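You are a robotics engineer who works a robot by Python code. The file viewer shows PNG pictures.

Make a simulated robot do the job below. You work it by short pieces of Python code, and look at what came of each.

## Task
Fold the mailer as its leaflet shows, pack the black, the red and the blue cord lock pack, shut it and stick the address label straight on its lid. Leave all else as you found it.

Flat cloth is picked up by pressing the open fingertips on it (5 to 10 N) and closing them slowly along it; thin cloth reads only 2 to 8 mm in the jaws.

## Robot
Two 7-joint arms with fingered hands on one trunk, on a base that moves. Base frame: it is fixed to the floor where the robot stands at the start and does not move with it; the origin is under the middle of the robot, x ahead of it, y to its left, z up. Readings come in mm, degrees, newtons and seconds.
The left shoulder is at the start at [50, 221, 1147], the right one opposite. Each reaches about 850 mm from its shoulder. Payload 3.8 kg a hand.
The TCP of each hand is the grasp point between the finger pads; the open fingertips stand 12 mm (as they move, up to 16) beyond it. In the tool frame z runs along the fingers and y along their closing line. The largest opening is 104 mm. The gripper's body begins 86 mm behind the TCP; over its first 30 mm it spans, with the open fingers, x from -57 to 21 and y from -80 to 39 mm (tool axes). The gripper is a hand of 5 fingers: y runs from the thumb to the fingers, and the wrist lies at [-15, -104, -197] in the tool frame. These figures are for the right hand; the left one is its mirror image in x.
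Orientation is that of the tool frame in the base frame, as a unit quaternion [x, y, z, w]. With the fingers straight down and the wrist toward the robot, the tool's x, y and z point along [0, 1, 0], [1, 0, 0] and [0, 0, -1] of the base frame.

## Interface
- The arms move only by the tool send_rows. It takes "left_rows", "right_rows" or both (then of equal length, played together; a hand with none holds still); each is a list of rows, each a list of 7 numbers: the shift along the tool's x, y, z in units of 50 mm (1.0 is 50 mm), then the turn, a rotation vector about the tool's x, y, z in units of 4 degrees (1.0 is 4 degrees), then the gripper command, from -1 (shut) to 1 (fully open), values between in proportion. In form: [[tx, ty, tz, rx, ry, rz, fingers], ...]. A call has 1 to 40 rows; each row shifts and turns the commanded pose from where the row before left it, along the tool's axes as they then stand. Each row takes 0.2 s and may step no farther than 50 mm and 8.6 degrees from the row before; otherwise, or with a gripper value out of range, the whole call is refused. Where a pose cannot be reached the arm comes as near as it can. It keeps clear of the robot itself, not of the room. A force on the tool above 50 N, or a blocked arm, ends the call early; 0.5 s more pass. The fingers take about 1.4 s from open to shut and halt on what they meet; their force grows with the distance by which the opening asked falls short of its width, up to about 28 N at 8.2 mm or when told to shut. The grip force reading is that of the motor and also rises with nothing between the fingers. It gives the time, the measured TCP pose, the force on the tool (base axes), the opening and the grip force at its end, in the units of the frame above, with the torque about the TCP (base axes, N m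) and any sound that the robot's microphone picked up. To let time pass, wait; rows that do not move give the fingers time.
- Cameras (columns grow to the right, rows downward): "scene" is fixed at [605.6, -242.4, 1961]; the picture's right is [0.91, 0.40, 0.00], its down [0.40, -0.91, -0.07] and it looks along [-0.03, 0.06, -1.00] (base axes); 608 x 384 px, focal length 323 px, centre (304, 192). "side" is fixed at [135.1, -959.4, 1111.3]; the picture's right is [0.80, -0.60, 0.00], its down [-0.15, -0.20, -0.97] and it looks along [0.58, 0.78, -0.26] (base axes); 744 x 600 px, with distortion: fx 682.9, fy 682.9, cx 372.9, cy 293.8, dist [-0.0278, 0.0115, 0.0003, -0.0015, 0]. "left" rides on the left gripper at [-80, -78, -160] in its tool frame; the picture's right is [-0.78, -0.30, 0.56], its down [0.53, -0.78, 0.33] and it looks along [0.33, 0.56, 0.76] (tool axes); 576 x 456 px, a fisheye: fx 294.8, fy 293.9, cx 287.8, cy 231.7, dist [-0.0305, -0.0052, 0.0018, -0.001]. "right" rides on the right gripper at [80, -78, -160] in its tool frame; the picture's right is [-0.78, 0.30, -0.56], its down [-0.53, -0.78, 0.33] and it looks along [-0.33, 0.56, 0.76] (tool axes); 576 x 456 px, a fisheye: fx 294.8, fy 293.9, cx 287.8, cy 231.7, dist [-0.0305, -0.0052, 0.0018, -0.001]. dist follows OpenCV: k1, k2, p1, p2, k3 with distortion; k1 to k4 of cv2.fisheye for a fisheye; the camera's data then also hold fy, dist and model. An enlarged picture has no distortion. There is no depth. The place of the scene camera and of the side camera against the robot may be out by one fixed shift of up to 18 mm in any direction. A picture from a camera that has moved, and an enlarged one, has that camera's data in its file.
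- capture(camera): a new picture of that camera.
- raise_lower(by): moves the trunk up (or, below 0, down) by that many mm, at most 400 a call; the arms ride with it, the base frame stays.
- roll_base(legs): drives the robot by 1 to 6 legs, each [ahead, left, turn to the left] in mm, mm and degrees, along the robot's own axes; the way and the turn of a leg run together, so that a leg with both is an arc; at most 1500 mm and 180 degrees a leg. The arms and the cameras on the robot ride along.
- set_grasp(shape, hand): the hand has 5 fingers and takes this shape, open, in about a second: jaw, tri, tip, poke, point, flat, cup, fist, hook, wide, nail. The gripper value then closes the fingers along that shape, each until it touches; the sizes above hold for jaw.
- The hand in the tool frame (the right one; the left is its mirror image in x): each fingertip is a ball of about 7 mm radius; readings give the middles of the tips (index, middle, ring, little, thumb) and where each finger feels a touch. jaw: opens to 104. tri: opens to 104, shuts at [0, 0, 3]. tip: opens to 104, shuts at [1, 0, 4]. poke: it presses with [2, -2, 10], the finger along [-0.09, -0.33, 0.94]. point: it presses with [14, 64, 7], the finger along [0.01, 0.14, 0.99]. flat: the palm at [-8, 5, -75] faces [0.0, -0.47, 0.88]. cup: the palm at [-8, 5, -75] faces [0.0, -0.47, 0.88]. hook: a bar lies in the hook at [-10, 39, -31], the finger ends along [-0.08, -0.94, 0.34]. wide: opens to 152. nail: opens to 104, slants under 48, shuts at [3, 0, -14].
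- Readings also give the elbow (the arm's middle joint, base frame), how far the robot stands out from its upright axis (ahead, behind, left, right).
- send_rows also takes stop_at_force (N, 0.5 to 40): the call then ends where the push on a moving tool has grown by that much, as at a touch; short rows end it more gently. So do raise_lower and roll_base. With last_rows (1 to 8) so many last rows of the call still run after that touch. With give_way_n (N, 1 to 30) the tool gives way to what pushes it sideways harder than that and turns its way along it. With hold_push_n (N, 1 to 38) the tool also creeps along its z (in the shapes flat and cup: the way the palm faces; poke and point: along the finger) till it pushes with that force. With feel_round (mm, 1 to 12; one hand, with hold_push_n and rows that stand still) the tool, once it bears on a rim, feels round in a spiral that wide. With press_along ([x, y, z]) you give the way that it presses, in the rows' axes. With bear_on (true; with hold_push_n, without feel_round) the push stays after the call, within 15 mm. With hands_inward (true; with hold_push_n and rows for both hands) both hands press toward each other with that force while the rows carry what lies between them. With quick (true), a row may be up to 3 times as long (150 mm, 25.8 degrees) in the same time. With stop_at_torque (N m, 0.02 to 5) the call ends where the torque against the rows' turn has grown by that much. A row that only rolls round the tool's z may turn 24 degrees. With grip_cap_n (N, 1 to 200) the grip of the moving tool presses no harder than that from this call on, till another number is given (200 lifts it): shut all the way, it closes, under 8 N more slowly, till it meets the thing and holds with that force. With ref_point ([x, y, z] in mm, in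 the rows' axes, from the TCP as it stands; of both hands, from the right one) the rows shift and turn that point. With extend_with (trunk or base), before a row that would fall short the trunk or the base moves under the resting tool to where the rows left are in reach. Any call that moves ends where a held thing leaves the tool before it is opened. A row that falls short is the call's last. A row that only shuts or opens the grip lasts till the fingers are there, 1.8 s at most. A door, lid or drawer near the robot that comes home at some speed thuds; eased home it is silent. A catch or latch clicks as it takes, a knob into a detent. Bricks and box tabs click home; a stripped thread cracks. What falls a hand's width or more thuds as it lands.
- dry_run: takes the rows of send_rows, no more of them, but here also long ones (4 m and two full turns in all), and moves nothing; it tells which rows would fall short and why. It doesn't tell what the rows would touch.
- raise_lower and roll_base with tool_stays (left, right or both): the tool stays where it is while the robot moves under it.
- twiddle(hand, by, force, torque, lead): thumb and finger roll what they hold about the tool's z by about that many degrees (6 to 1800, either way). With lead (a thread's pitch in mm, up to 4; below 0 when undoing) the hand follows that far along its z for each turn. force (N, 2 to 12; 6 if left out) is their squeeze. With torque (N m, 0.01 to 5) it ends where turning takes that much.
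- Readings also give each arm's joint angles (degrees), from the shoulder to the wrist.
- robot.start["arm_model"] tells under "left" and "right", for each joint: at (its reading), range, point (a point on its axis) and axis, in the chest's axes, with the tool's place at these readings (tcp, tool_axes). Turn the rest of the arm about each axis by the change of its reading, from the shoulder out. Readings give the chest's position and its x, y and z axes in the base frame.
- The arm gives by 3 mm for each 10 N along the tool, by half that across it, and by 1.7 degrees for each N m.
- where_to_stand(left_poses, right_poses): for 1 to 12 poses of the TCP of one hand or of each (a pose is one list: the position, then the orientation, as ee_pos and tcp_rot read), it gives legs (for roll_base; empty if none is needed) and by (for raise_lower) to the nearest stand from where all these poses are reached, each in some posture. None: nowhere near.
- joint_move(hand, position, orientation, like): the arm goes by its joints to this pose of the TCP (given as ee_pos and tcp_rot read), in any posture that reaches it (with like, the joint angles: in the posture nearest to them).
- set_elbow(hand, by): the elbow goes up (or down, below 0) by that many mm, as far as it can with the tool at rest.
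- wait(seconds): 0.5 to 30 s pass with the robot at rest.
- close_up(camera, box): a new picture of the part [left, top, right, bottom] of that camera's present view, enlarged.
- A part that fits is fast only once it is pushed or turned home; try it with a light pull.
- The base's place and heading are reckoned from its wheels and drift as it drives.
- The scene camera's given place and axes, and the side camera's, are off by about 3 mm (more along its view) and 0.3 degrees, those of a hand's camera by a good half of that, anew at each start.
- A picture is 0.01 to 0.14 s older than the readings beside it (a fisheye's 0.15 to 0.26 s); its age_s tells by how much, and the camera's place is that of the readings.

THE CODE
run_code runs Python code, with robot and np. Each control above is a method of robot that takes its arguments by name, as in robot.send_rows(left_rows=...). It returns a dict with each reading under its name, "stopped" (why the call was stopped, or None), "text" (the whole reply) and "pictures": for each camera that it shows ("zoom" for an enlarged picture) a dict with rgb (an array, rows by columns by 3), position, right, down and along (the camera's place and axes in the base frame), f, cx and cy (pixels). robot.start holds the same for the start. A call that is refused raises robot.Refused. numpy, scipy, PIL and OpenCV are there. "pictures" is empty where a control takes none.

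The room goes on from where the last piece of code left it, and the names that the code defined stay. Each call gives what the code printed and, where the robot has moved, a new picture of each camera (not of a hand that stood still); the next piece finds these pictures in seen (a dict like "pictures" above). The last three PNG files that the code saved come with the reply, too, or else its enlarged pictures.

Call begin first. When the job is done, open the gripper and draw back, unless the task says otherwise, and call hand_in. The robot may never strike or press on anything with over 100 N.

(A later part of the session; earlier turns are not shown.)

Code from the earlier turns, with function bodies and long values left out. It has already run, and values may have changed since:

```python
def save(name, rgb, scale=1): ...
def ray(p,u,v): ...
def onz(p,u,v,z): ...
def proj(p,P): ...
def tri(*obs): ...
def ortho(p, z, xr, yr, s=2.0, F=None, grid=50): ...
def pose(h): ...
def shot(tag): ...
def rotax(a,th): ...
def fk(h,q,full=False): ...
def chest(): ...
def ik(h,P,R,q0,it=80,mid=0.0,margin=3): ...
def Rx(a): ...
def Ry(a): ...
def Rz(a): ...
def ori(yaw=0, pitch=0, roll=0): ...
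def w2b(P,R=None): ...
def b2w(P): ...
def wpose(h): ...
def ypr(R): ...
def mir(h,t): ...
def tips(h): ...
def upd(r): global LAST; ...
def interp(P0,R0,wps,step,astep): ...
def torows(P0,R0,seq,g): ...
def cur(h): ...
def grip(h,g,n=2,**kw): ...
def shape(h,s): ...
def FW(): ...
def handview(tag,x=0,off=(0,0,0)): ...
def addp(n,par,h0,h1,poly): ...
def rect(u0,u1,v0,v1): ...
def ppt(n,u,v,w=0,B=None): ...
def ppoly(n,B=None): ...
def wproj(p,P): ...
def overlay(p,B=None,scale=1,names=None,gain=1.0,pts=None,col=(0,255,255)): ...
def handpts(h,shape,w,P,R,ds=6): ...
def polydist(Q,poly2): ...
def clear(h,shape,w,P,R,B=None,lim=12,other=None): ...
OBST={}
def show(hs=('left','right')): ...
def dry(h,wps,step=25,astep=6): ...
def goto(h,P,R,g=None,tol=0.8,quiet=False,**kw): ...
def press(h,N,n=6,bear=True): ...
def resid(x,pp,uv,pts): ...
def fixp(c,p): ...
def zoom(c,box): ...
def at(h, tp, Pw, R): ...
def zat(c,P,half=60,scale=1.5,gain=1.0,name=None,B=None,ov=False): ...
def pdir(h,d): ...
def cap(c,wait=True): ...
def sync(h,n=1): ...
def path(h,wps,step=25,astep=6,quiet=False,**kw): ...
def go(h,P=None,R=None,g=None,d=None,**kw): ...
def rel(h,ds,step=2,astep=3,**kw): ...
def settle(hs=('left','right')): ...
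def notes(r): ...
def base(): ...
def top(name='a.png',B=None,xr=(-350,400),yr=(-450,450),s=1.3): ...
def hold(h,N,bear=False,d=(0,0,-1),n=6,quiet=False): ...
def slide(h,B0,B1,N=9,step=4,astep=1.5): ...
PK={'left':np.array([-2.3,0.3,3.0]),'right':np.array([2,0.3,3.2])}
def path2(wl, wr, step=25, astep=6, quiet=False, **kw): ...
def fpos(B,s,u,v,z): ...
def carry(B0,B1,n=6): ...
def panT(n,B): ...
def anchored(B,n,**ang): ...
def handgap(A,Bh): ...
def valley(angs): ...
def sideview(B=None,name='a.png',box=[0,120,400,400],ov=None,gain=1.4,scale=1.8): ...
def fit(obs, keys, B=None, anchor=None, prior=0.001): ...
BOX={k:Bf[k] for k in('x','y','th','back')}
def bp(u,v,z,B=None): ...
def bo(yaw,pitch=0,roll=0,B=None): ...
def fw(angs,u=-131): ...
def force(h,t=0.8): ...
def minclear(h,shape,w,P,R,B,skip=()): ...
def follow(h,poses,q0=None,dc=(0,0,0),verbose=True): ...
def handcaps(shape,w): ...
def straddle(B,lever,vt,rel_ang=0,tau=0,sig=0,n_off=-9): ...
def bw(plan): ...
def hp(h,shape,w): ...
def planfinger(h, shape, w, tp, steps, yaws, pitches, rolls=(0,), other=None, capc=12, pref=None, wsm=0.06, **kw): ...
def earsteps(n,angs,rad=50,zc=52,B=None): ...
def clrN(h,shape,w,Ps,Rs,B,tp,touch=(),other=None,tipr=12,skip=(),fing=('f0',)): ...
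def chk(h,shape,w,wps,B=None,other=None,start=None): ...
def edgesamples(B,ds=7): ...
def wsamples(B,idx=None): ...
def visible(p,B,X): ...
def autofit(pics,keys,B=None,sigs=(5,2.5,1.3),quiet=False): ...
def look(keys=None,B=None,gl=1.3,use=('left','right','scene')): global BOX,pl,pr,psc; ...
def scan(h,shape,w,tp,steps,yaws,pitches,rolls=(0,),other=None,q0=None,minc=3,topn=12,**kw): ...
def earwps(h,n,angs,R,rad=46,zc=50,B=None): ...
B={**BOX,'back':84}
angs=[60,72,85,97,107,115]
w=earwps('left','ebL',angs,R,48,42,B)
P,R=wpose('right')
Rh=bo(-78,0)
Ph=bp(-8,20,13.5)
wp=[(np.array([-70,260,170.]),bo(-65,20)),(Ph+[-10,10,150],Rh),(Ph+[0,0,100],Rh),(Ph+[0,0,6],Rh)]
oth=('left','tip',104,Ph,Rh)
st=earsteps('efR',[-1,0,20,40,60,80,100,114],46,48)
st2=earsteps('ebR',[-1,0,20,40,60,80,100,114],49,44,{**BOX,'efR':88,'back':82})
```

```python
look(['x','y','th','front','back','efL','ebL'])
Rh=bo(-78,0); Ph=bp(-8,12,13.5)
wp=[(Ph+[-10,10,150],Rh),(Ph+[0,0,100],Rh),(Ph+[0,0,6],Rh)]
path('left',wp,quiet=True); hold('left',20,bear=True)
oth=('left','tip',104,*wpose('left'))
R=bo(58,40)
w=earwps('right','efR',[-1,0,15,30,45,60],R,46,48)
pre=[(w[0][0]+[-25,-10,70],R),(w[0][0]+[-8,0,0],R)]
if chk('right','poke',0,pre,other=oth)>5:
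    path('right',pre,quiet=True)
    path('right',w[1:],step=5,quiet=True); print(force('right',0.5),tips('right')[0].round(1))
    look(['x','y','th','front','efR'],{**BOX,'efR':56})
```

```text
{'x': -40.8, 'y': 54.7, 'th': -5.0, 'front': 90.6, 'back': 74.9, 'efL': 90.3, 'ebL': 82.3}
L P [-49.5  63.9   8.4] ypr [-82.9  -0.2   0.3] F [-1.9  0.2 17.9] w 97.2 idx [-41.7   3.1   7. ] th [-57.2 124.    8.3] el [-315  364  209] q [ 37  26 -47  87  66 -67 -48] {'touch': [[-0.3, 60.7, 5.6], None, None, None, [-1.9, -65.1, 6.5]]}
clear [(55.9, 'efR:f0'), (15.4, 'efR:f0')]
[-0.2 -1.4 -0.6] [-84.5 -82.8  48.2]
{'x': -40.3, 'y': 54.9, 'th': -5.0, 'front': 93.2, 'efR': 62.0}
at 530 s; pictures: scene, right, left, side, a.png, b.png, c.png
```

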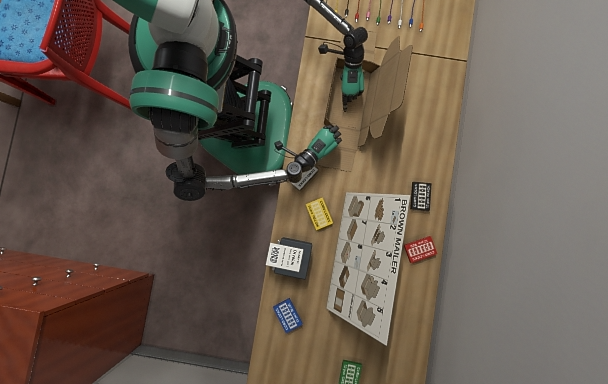

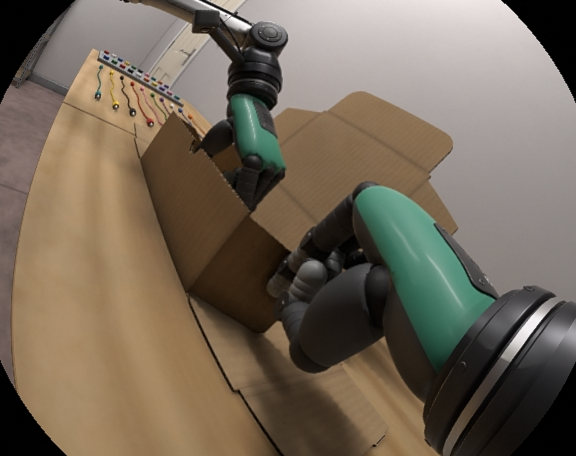

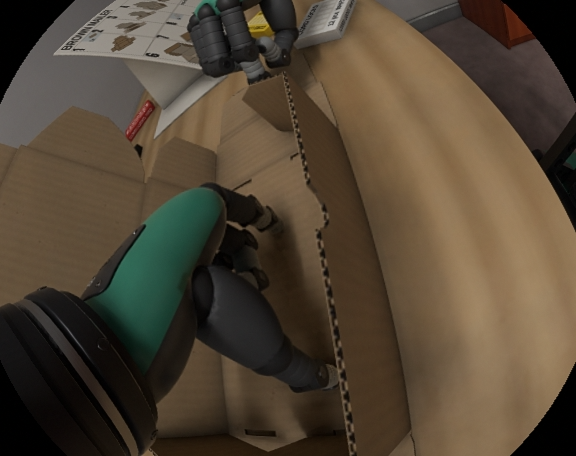

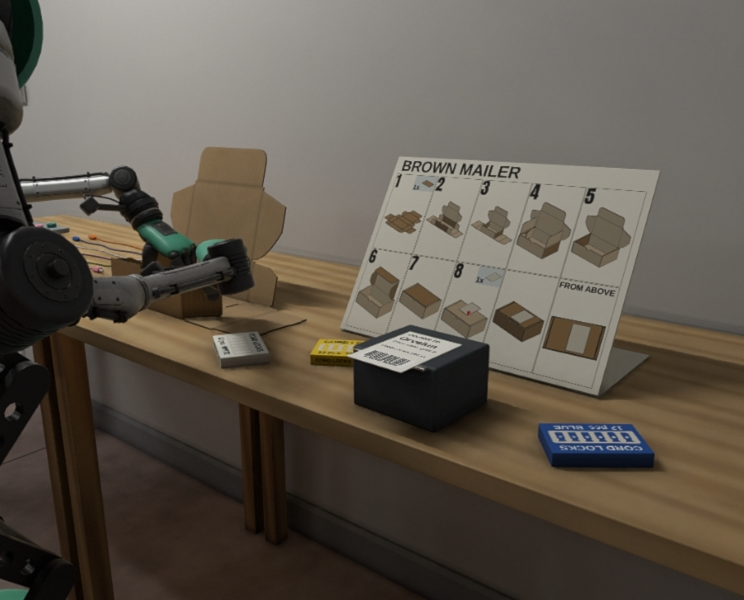

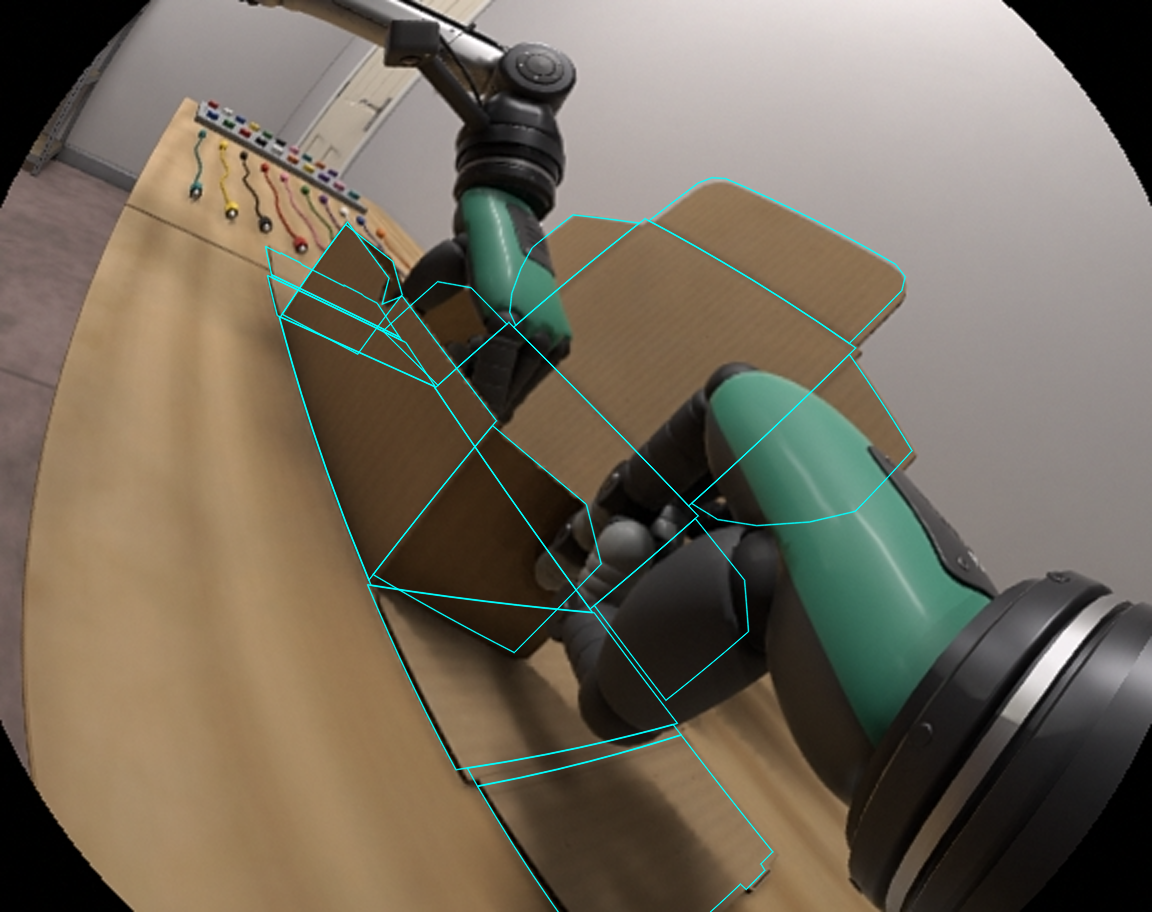

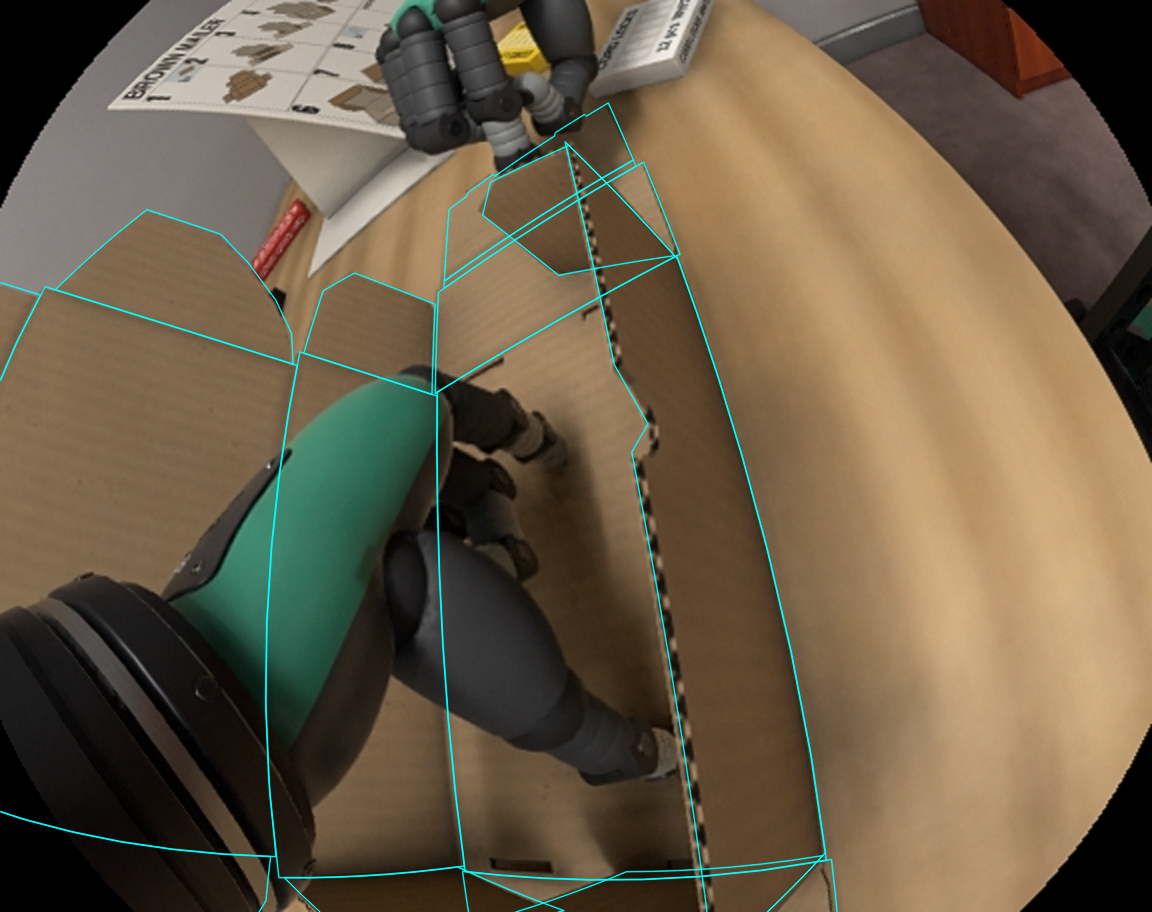

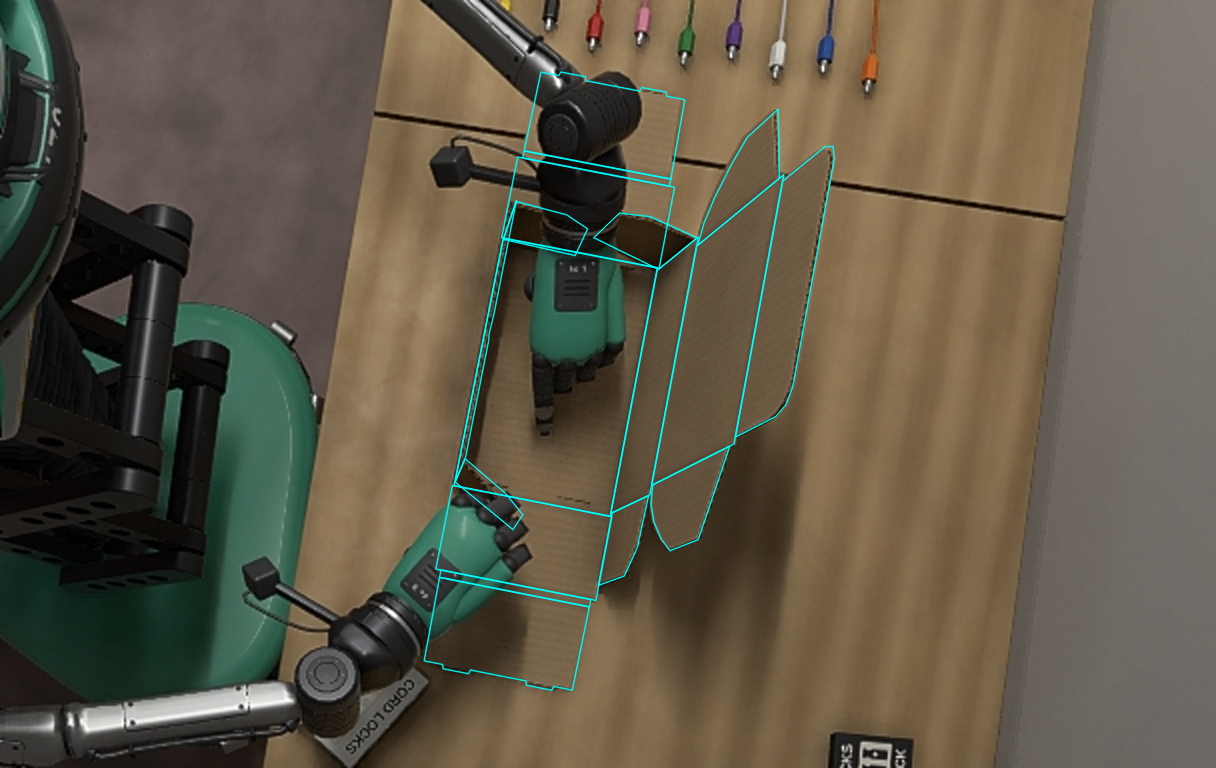

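```python
R=bo(62,40)
w=earwps('right','efR',[72,85,100,111],R,46,48,{**BOX,'front':91})
path('right',w,step=5,quiet=True); print(force('right',0.5),tips('right')[0].round(1))
look(['front','efR'],{**BOX,'efR':110})
P,R=cur('right')
path('right',[(P+[0,-30,0],R),(P+[-8,-90,15],R)],step=10,quiet=True)
look(['x','y','th','front','back','efR'],{**BOX,'efR':85})
st2=earsteps('ebR',[-1,0,20,40,60,80,100,114],49,44,{**BOX,'back':80})
scan('right','poke',0,PK['right'],st2,range(30,81,10),range(25,51,5),other=oth,topn=8,minc=-5)
```

```text
[-0.  -1.1  0.4] [-71.4 -44.1  47.1]
{'front': 91.1, 'efR': 106.0}
{'x': -40.2, 'y': 54.7, 'th': -4.9, 'front': 89.7, 'back': 74.8, 'efR': 79.7}
[60. 50.  0.] clr 2.8 ebR:t step 0 ikerr 0.0 margin 34 [ 18  14   3  68 103 -63 -97] elz 142
[60. 45.  0.] clr 2.4 ebR:t step 0 ikerr 0.0 margin 37 [ 17  17  -1  72 100 -59 -91] elz 146
[70. 35.  0.] clr 2.2 dustR:f3 step 4 ikerr 0.0 margin 45 [ 26  23 -11  67  97 -65 -85] elz 163
[60. 40.  0.] clr 1.8 ebR:t step 0 ikerr 0.0 margin 41 [ 18  20  -5  75  96 -56 -84] elz 151
[60. 35.  0.] clr 1.2 ebR:t step 0 ikerr 0.0 margin 46 [ 19  23 -10  78  93 -54 -77] elz 159
[50. 45.  0.] clr 1.1 ebR:t step 0 ikerr 0.0 margin 38 [ 10  15  -1  81  97 -47 -86] elz 145
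[50. 40.  0.] clr 0.1 ebR:t step 0 ikerr 0.0 margin 42 [ 11  20  -6  84  92 -43 -77] elz 152
[40. 35.  0.] clr -0.1 ebR:t step 0 ikerr 0.0 margin 35 [  9  26 -14  93  74 -28 -51] elz 157
at 545 s; pictures: scene, right, side, a.png, b.png, c.png
```

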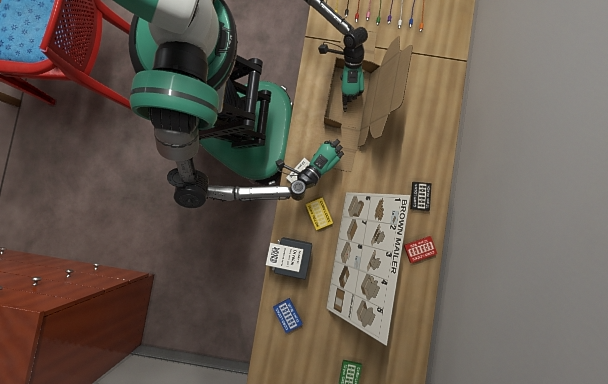

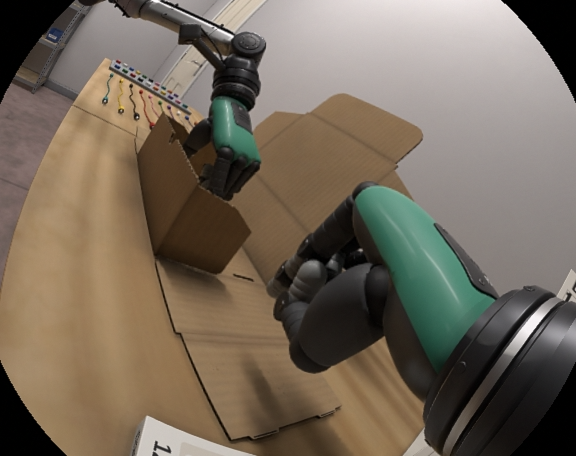

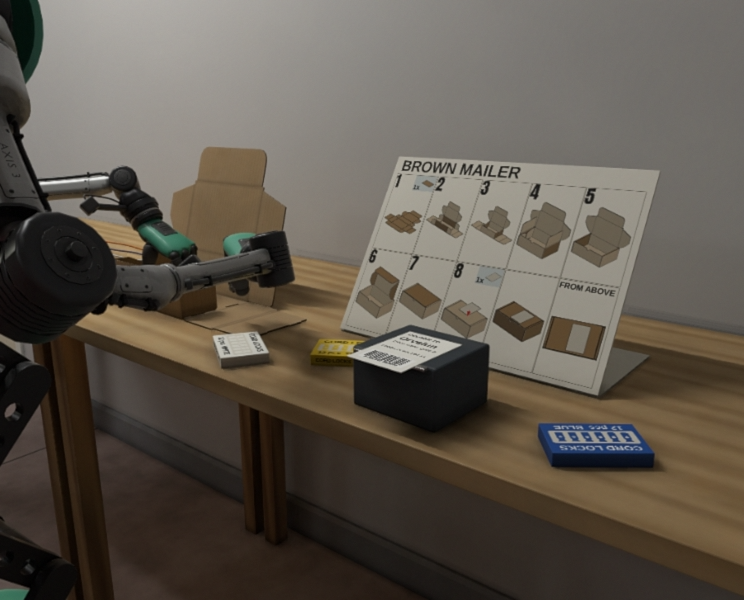

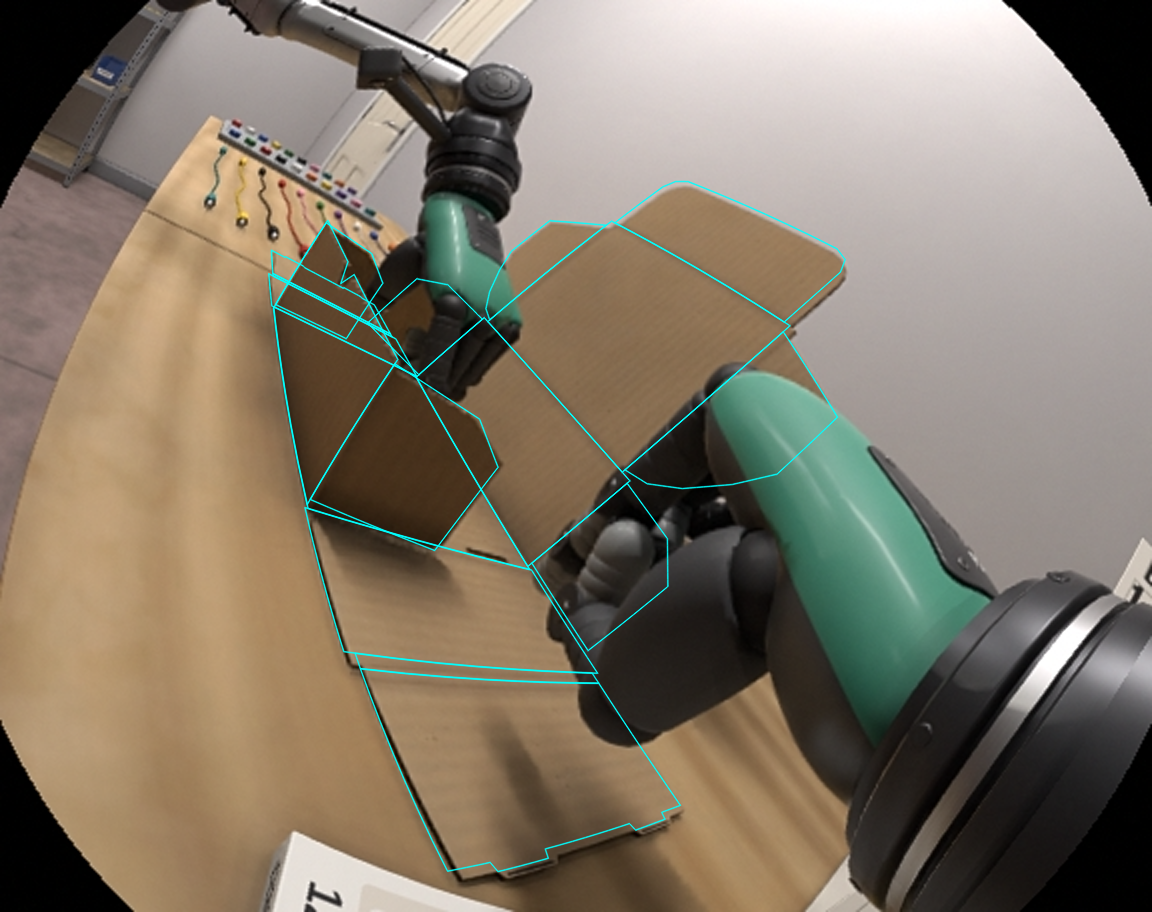

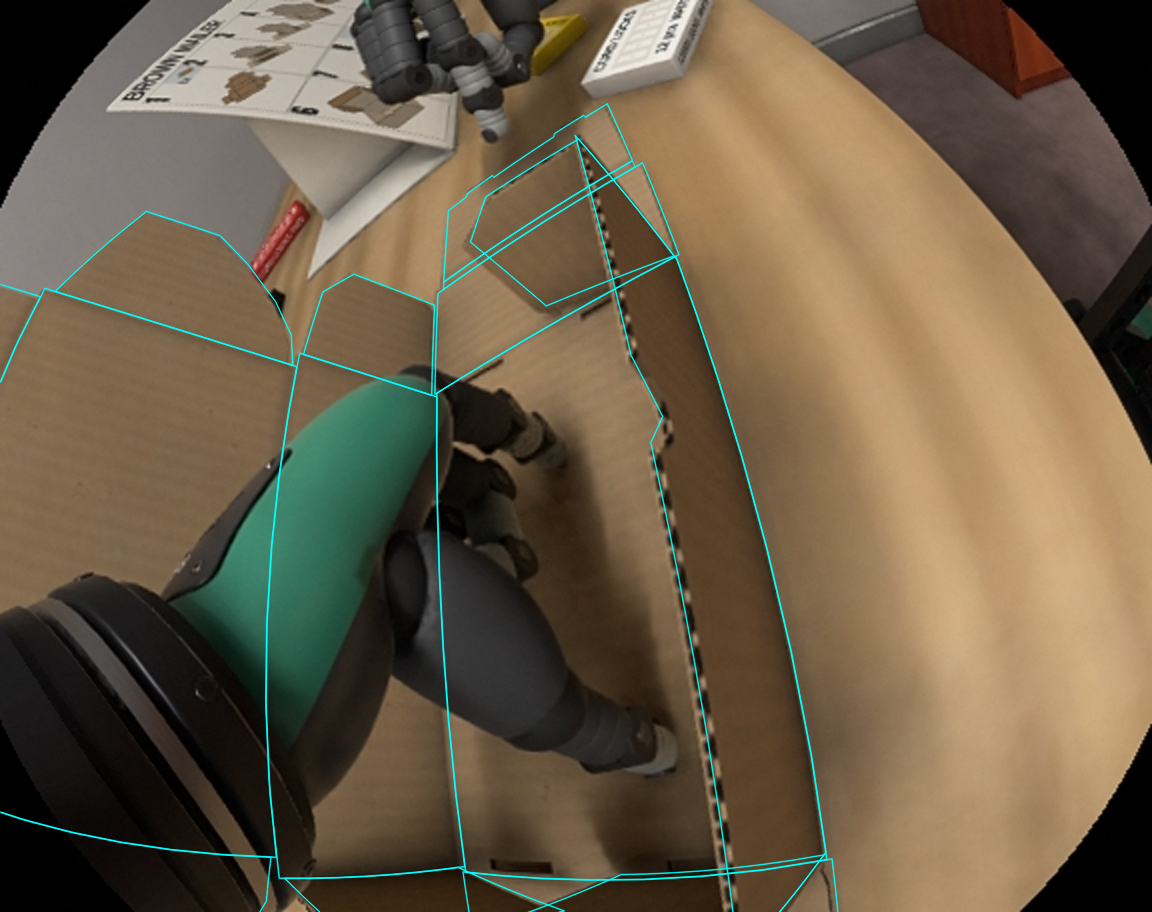

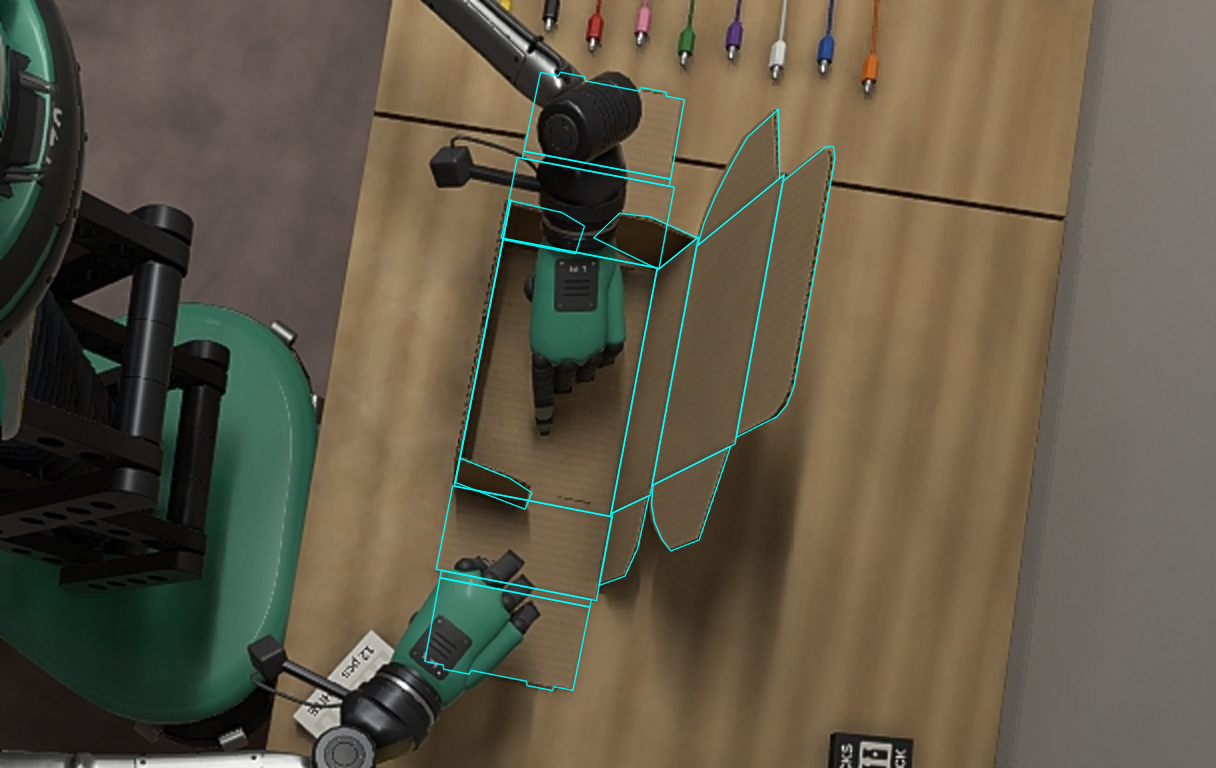

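```python
R=bo(64,42)
w0=earwps('right','ebR',[-1,0],R,51,46)
w=w0+earwps('right','ebR',[10,22,35,48,60],R,50,44,{**BOX,'back':84})
pre=[(w[0][0]+[-25,-62,12],R),(w[0][0]+[4,-45,8],R),(w[0][0]+[4,-20,3],R),(w[0][0],R)]
if chk('right','poke',0,pre,other=oth)>1:
    path('right',pre,step=15,quiet=True)
    for k in range(1,len(w)):
        path('right',[w[k]],step=6,quiet=True); print(k,force('right',0.5),tips('right')[0].round(1))
    look(['x','y','th','back','ebR'],{**BOX,'ebR':55,'back':86})
```

```text
clear [(13.3, 'leaflet:palm'), (-3.2, 'leaflet:link'), (-1.2, 'leaflet:link'), (2.8, 'ebR:f0')]
at 545 s; pictures: none, as the robot has not moved
```

```python
print(OBST['leaflet'][0].round(2),OBST['leaflet'][1].round(),OBST['leaflet'][2].round())
for yw,pt in [(64,42),(55,42),(50,40),(45,40),(55,35),(45,35)]:
    R=bo(yw,pt); w0=earwps('right','ebR',[-1,0],R,54,46)
    pre=[(w0[0][0]+[-45,-45,6],R),(w0[0][0]+[0,-32,4],R),(w0[0][0]+[2,-15,2],R),(w0[0][0],R)]
    print(yw,pt,(R@np.array([-15,-104,-197])+pre[1][0]).round(),w0[0][0].round()); chk('right','poke',0,pre,other=oth)
    print([clear('right','poke',0,*p,lim=25) for p in pre[1:]])
```

```text
[[-0.06  0.49 -0.87]
 [-1.   -0.02  0.05]
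 [ 0.    0.87  0.49]] [ -11. -295.    3.] [[  0.   0.]
 [  4. 298.]
 [421. 295.]
 [422.   0.]]
64 42 [ -49. -339.  122.] [  46. -120.   41.]
clear [(29.5, 'ebR:f0'), (1.8, 'leaflet:link'), (4.7, 'leaflet:link'), (3.7, 'ebR:f0')]
[{'ebR': ('f0', 20), 'leaflet': ('link', 2)}, {'ebR': ('f0', 11), 'leaflet': ('link', 8)}, {'ebR': ('f0', 4), 'dustR': ('f1', 21), 'leaflet': ('wristA', 11)}]
55 42 [ -78. -322.  122.] [  45. -120.   41.]
clear [(29.7, 'ebR:f0'), (16.4, 'ebR:f0'), (11.2, 'ebR:f0'), (3.1, 'ebR:f0')]
[{'ebR': ('f0', 20), 'leaflet': ('link', 21)}, {'ebR': ('f0', 11)}, {'ebR': ('f0', 3), 'dustR': ('f1', 21)}]
50 40 [ -90. -309.  130.] [  45. -120.   41.]
clear [(29.8, 'ebR:f0'), (16.8, 'ebR:f0'), (11.3, 'ebR:f0'), (3.2, 'ebR:f0')]
[{'ebR': ('f0', 20)}, {'ebR': ('f0', 11)}, {'ebR': ('f0', 3), 'dustR': ('f1', 20)}]
45 40 [-104. -297.  130.] [  45. -120.   41.]
clear [(30.0, 'ebR:f0'), (17.2, 'ebR:f0'), (11.3, 'ebR:f0'), (3.0, 'ebR:f0')]
[{'ebR': ('f0', 20)}, {'ebR': ('f0', 11)}, {'ebR': ('f0', 3), 'dustR': ('f0', 20)}]
55 35 [ -70. -314.  147.] [  45. -120.   42.]
clear [(29.4, 'ebR:f0'), (16.3, 'ebR:f0'), (11.8, 'ebR:f0'), (4.2, 'ebR:f0')]
[{'ebR': ('f0', 20)}, {'ebR': ('f0', 12), 'dustR': ('palm', 21)}, {'ebR': ('f0', 4), 'dustR': ('palm', 13)}]
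45 35 [ -97. -291.  147.] [  45. -120.   42.]
clear [(29.8, 'ebR:f0'), (17.2, 'ebR:f0'), (12.0, 'ebR:f0'), (3.4, 'ebR:t')]
[{'ebR': ('f0', 20)}, {'ebR': ('f0', 12), 'dustR': ('palm', 20)}, {'ebR': ('t', 3), 'dustR': ('palm', 13)}]
at 545 s; pictures: none, as the robot has not moved
```

```python
R=bo(54,42)
w0=earwps('right','ebR',[-1,0],R,54,46)
R2=bo(58,42)
w=w0+earwps('right','ebR',[10,22,35,48,60],R2,50,44,{**BOX,'back':84})
pre=[(w0[0][0]+[-45,-45,6],R),(w0[0][0]+[0,-32,4],R),(w0[0][0]+[2,-15,2],R),(w0[0][0],R)]
if chk('right','poke',0,pre,other=oth)>1:
    path('right',pre,step=12,quiet=True)
    for k in range(1,len(w)):
        path('right',[w[k]],step=6,quiet=True); print(k,force('right',0.5),tips('right')[0].round(1))
    look(['x','y','th','back','ebR'],{**BOX,'ebR':55,'back':86})
```

```text
clear [(29.8, 'ebR:f0'), (16.5, 'ebR:f0'), (11.1, 'ebR:f0'), (3.1, 'ebR:f0')]
1 [ 0.3 -0.1 -0.1] [  36.5 -115.1   42.5]
2 [ 0.6  0.  -0.3] [  20.4 -111.5   43.8]
3 [ 0.4 -0.7 -0.4] [   9.7 -110.5   45.4]
4 [ 1.6 -1.8 -0.2] [  -1.8 -101.9   47.6]
5 [-0.2 -0.8 -0.2] [-13.7 -98.   47.1]
6 [ 0.9 -1.5  0.4] [-18.2 -91.   48.4]
{'x': -40.0, 'y': 55.6, 'th': -4.8, 'back': 87.9, 'ebR': 56.8}
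at 565 s; pictures: scene, right, side, a.png, b.png, c.png
```

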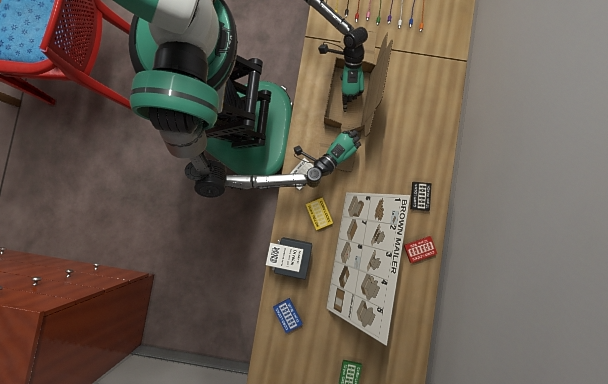

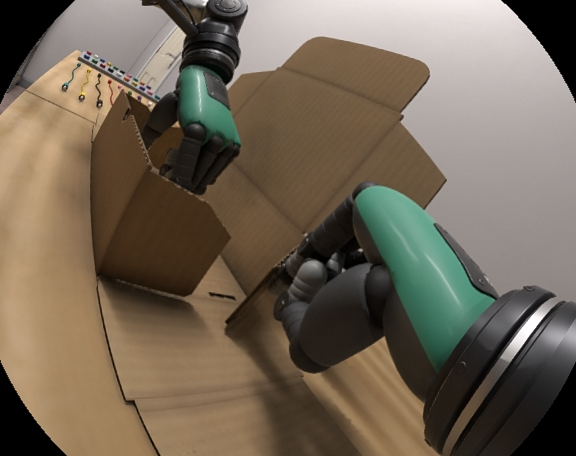

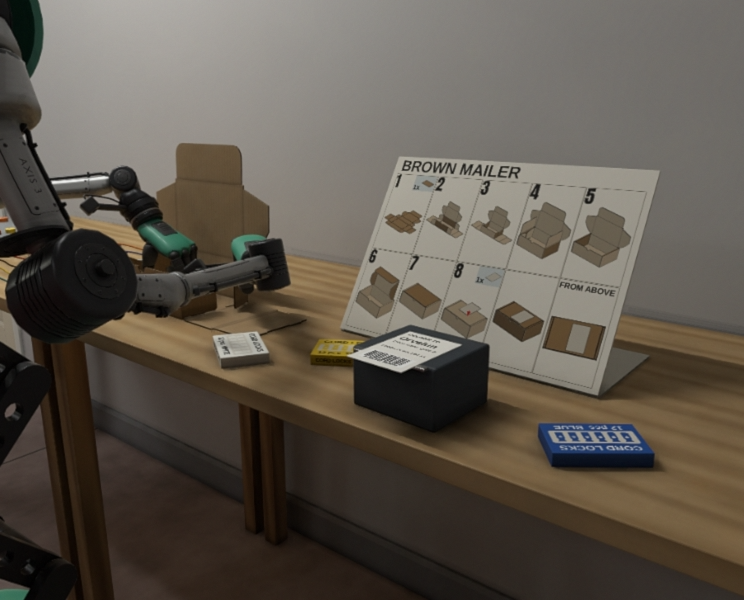

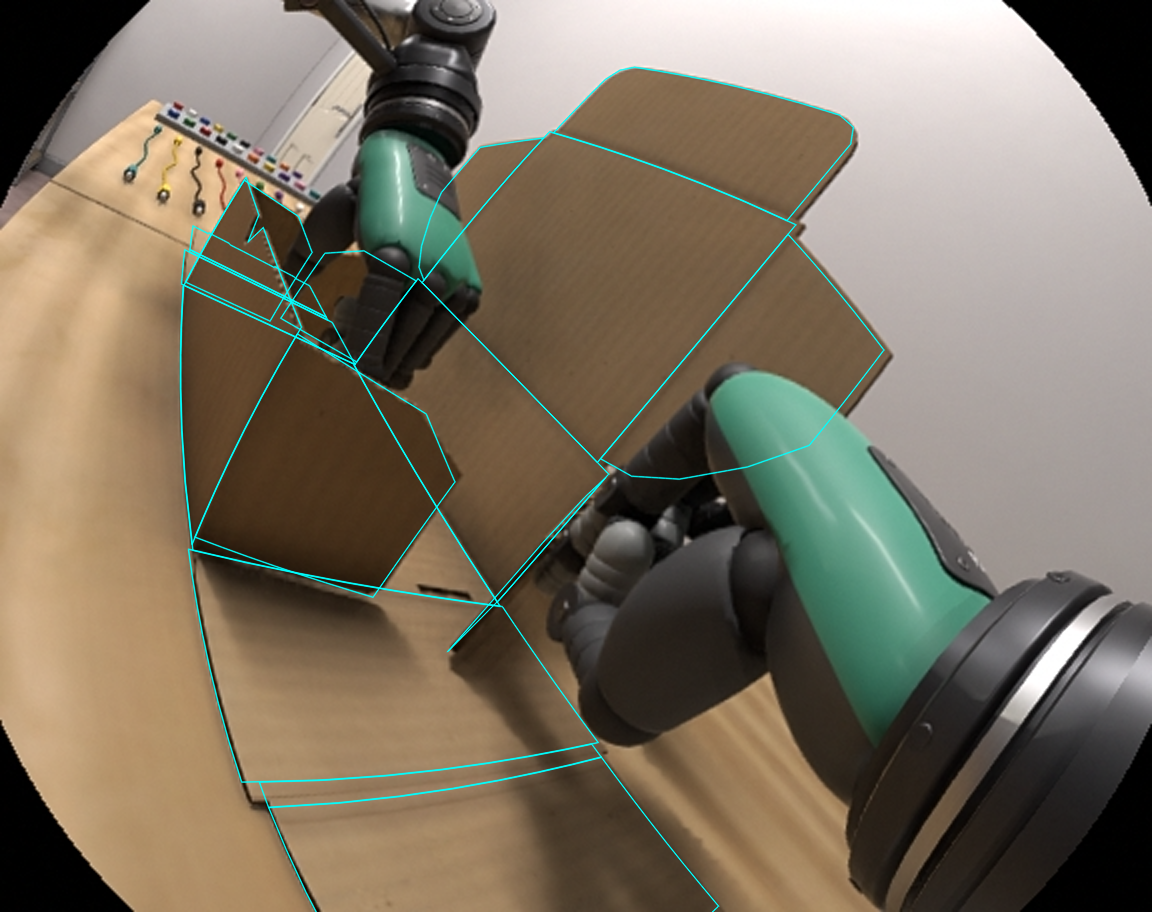

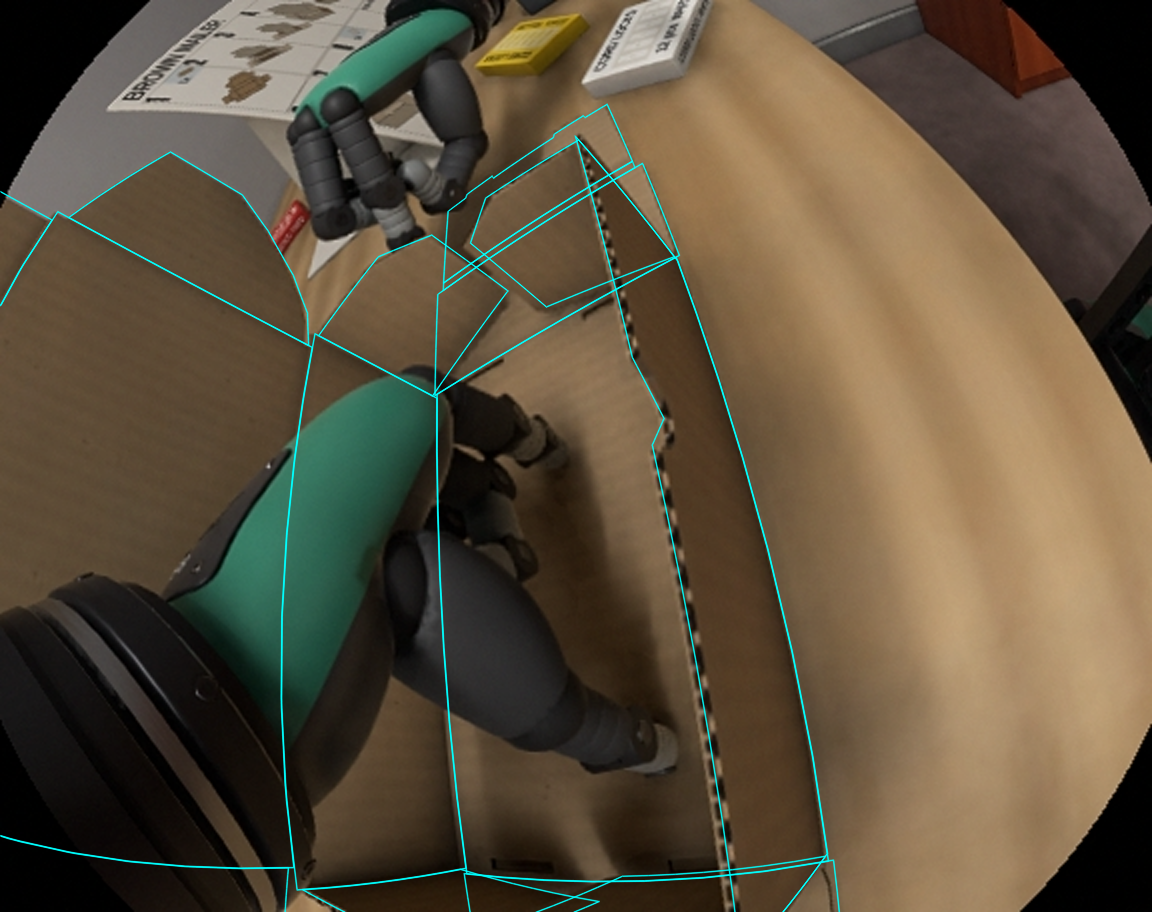

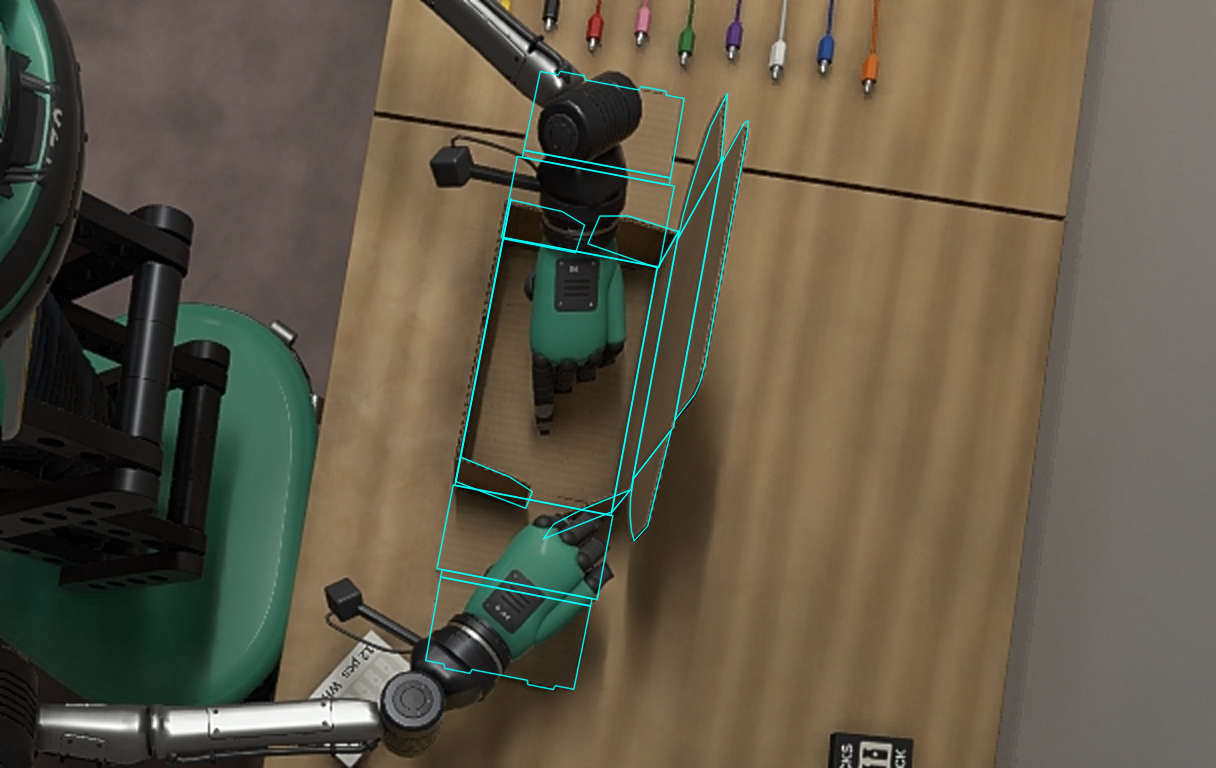

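```python
B={**BOX,'back':83}
R=bo(58,42)
angs=[72,85,97,107,115]
st=earsteps('ebR',angs,47,42,B)
w=earwps('right','ebR',angs,R,47,42,B)
for s,x in zip(st,w): print(np.round(s[0]),clrN('right','poke',0,x[0][None],x[1][None],s[1],PK['right'],s[2],oth))
path('right',w,step=5,quiet=True); print(force('right',0.5),tips('right')[0].round(1))
look(['back','ebR'],{**BOX,'ebR':110,'back':78})
P,R=cur('right')
path('right',[(P+[-6,-30,0],R),(P+[-35,-85,10],R),(P+[-90,-100,90],bo(50,25))],step=10,quiet=True)
look(['x','y','th','front','back','efR','ebR'],{**BOX,'ebR':82,'back':76})
```

```text
[-19. -80.  47.] (array([10.33]), ['ebR:f0'])
[-22. -69.  47.] (array([8.54]), ['dustR:f3'])
[-23. -60.  48.] (array([7.4]), ['dustR:f3'])
[-22. -51.  48.] (array([6.19]), ['efR:t'])
[-21. -45.  47.] (array([3.63]), ['efR:t'])
[ 0.2 -0.9  0.4] [-26.6 -49.9  45.1]
{'back': 80.9, 'ebR': 107.4}
{'x': -40.2, 'y': 55.4, 'th': -4.9, 'front': 89.7, 'back': 80.7, 'efR': 81.7, 'ebR': 77.6}
at 581 s; pictures: scene, right, side, a.png, b.png, c.png
```

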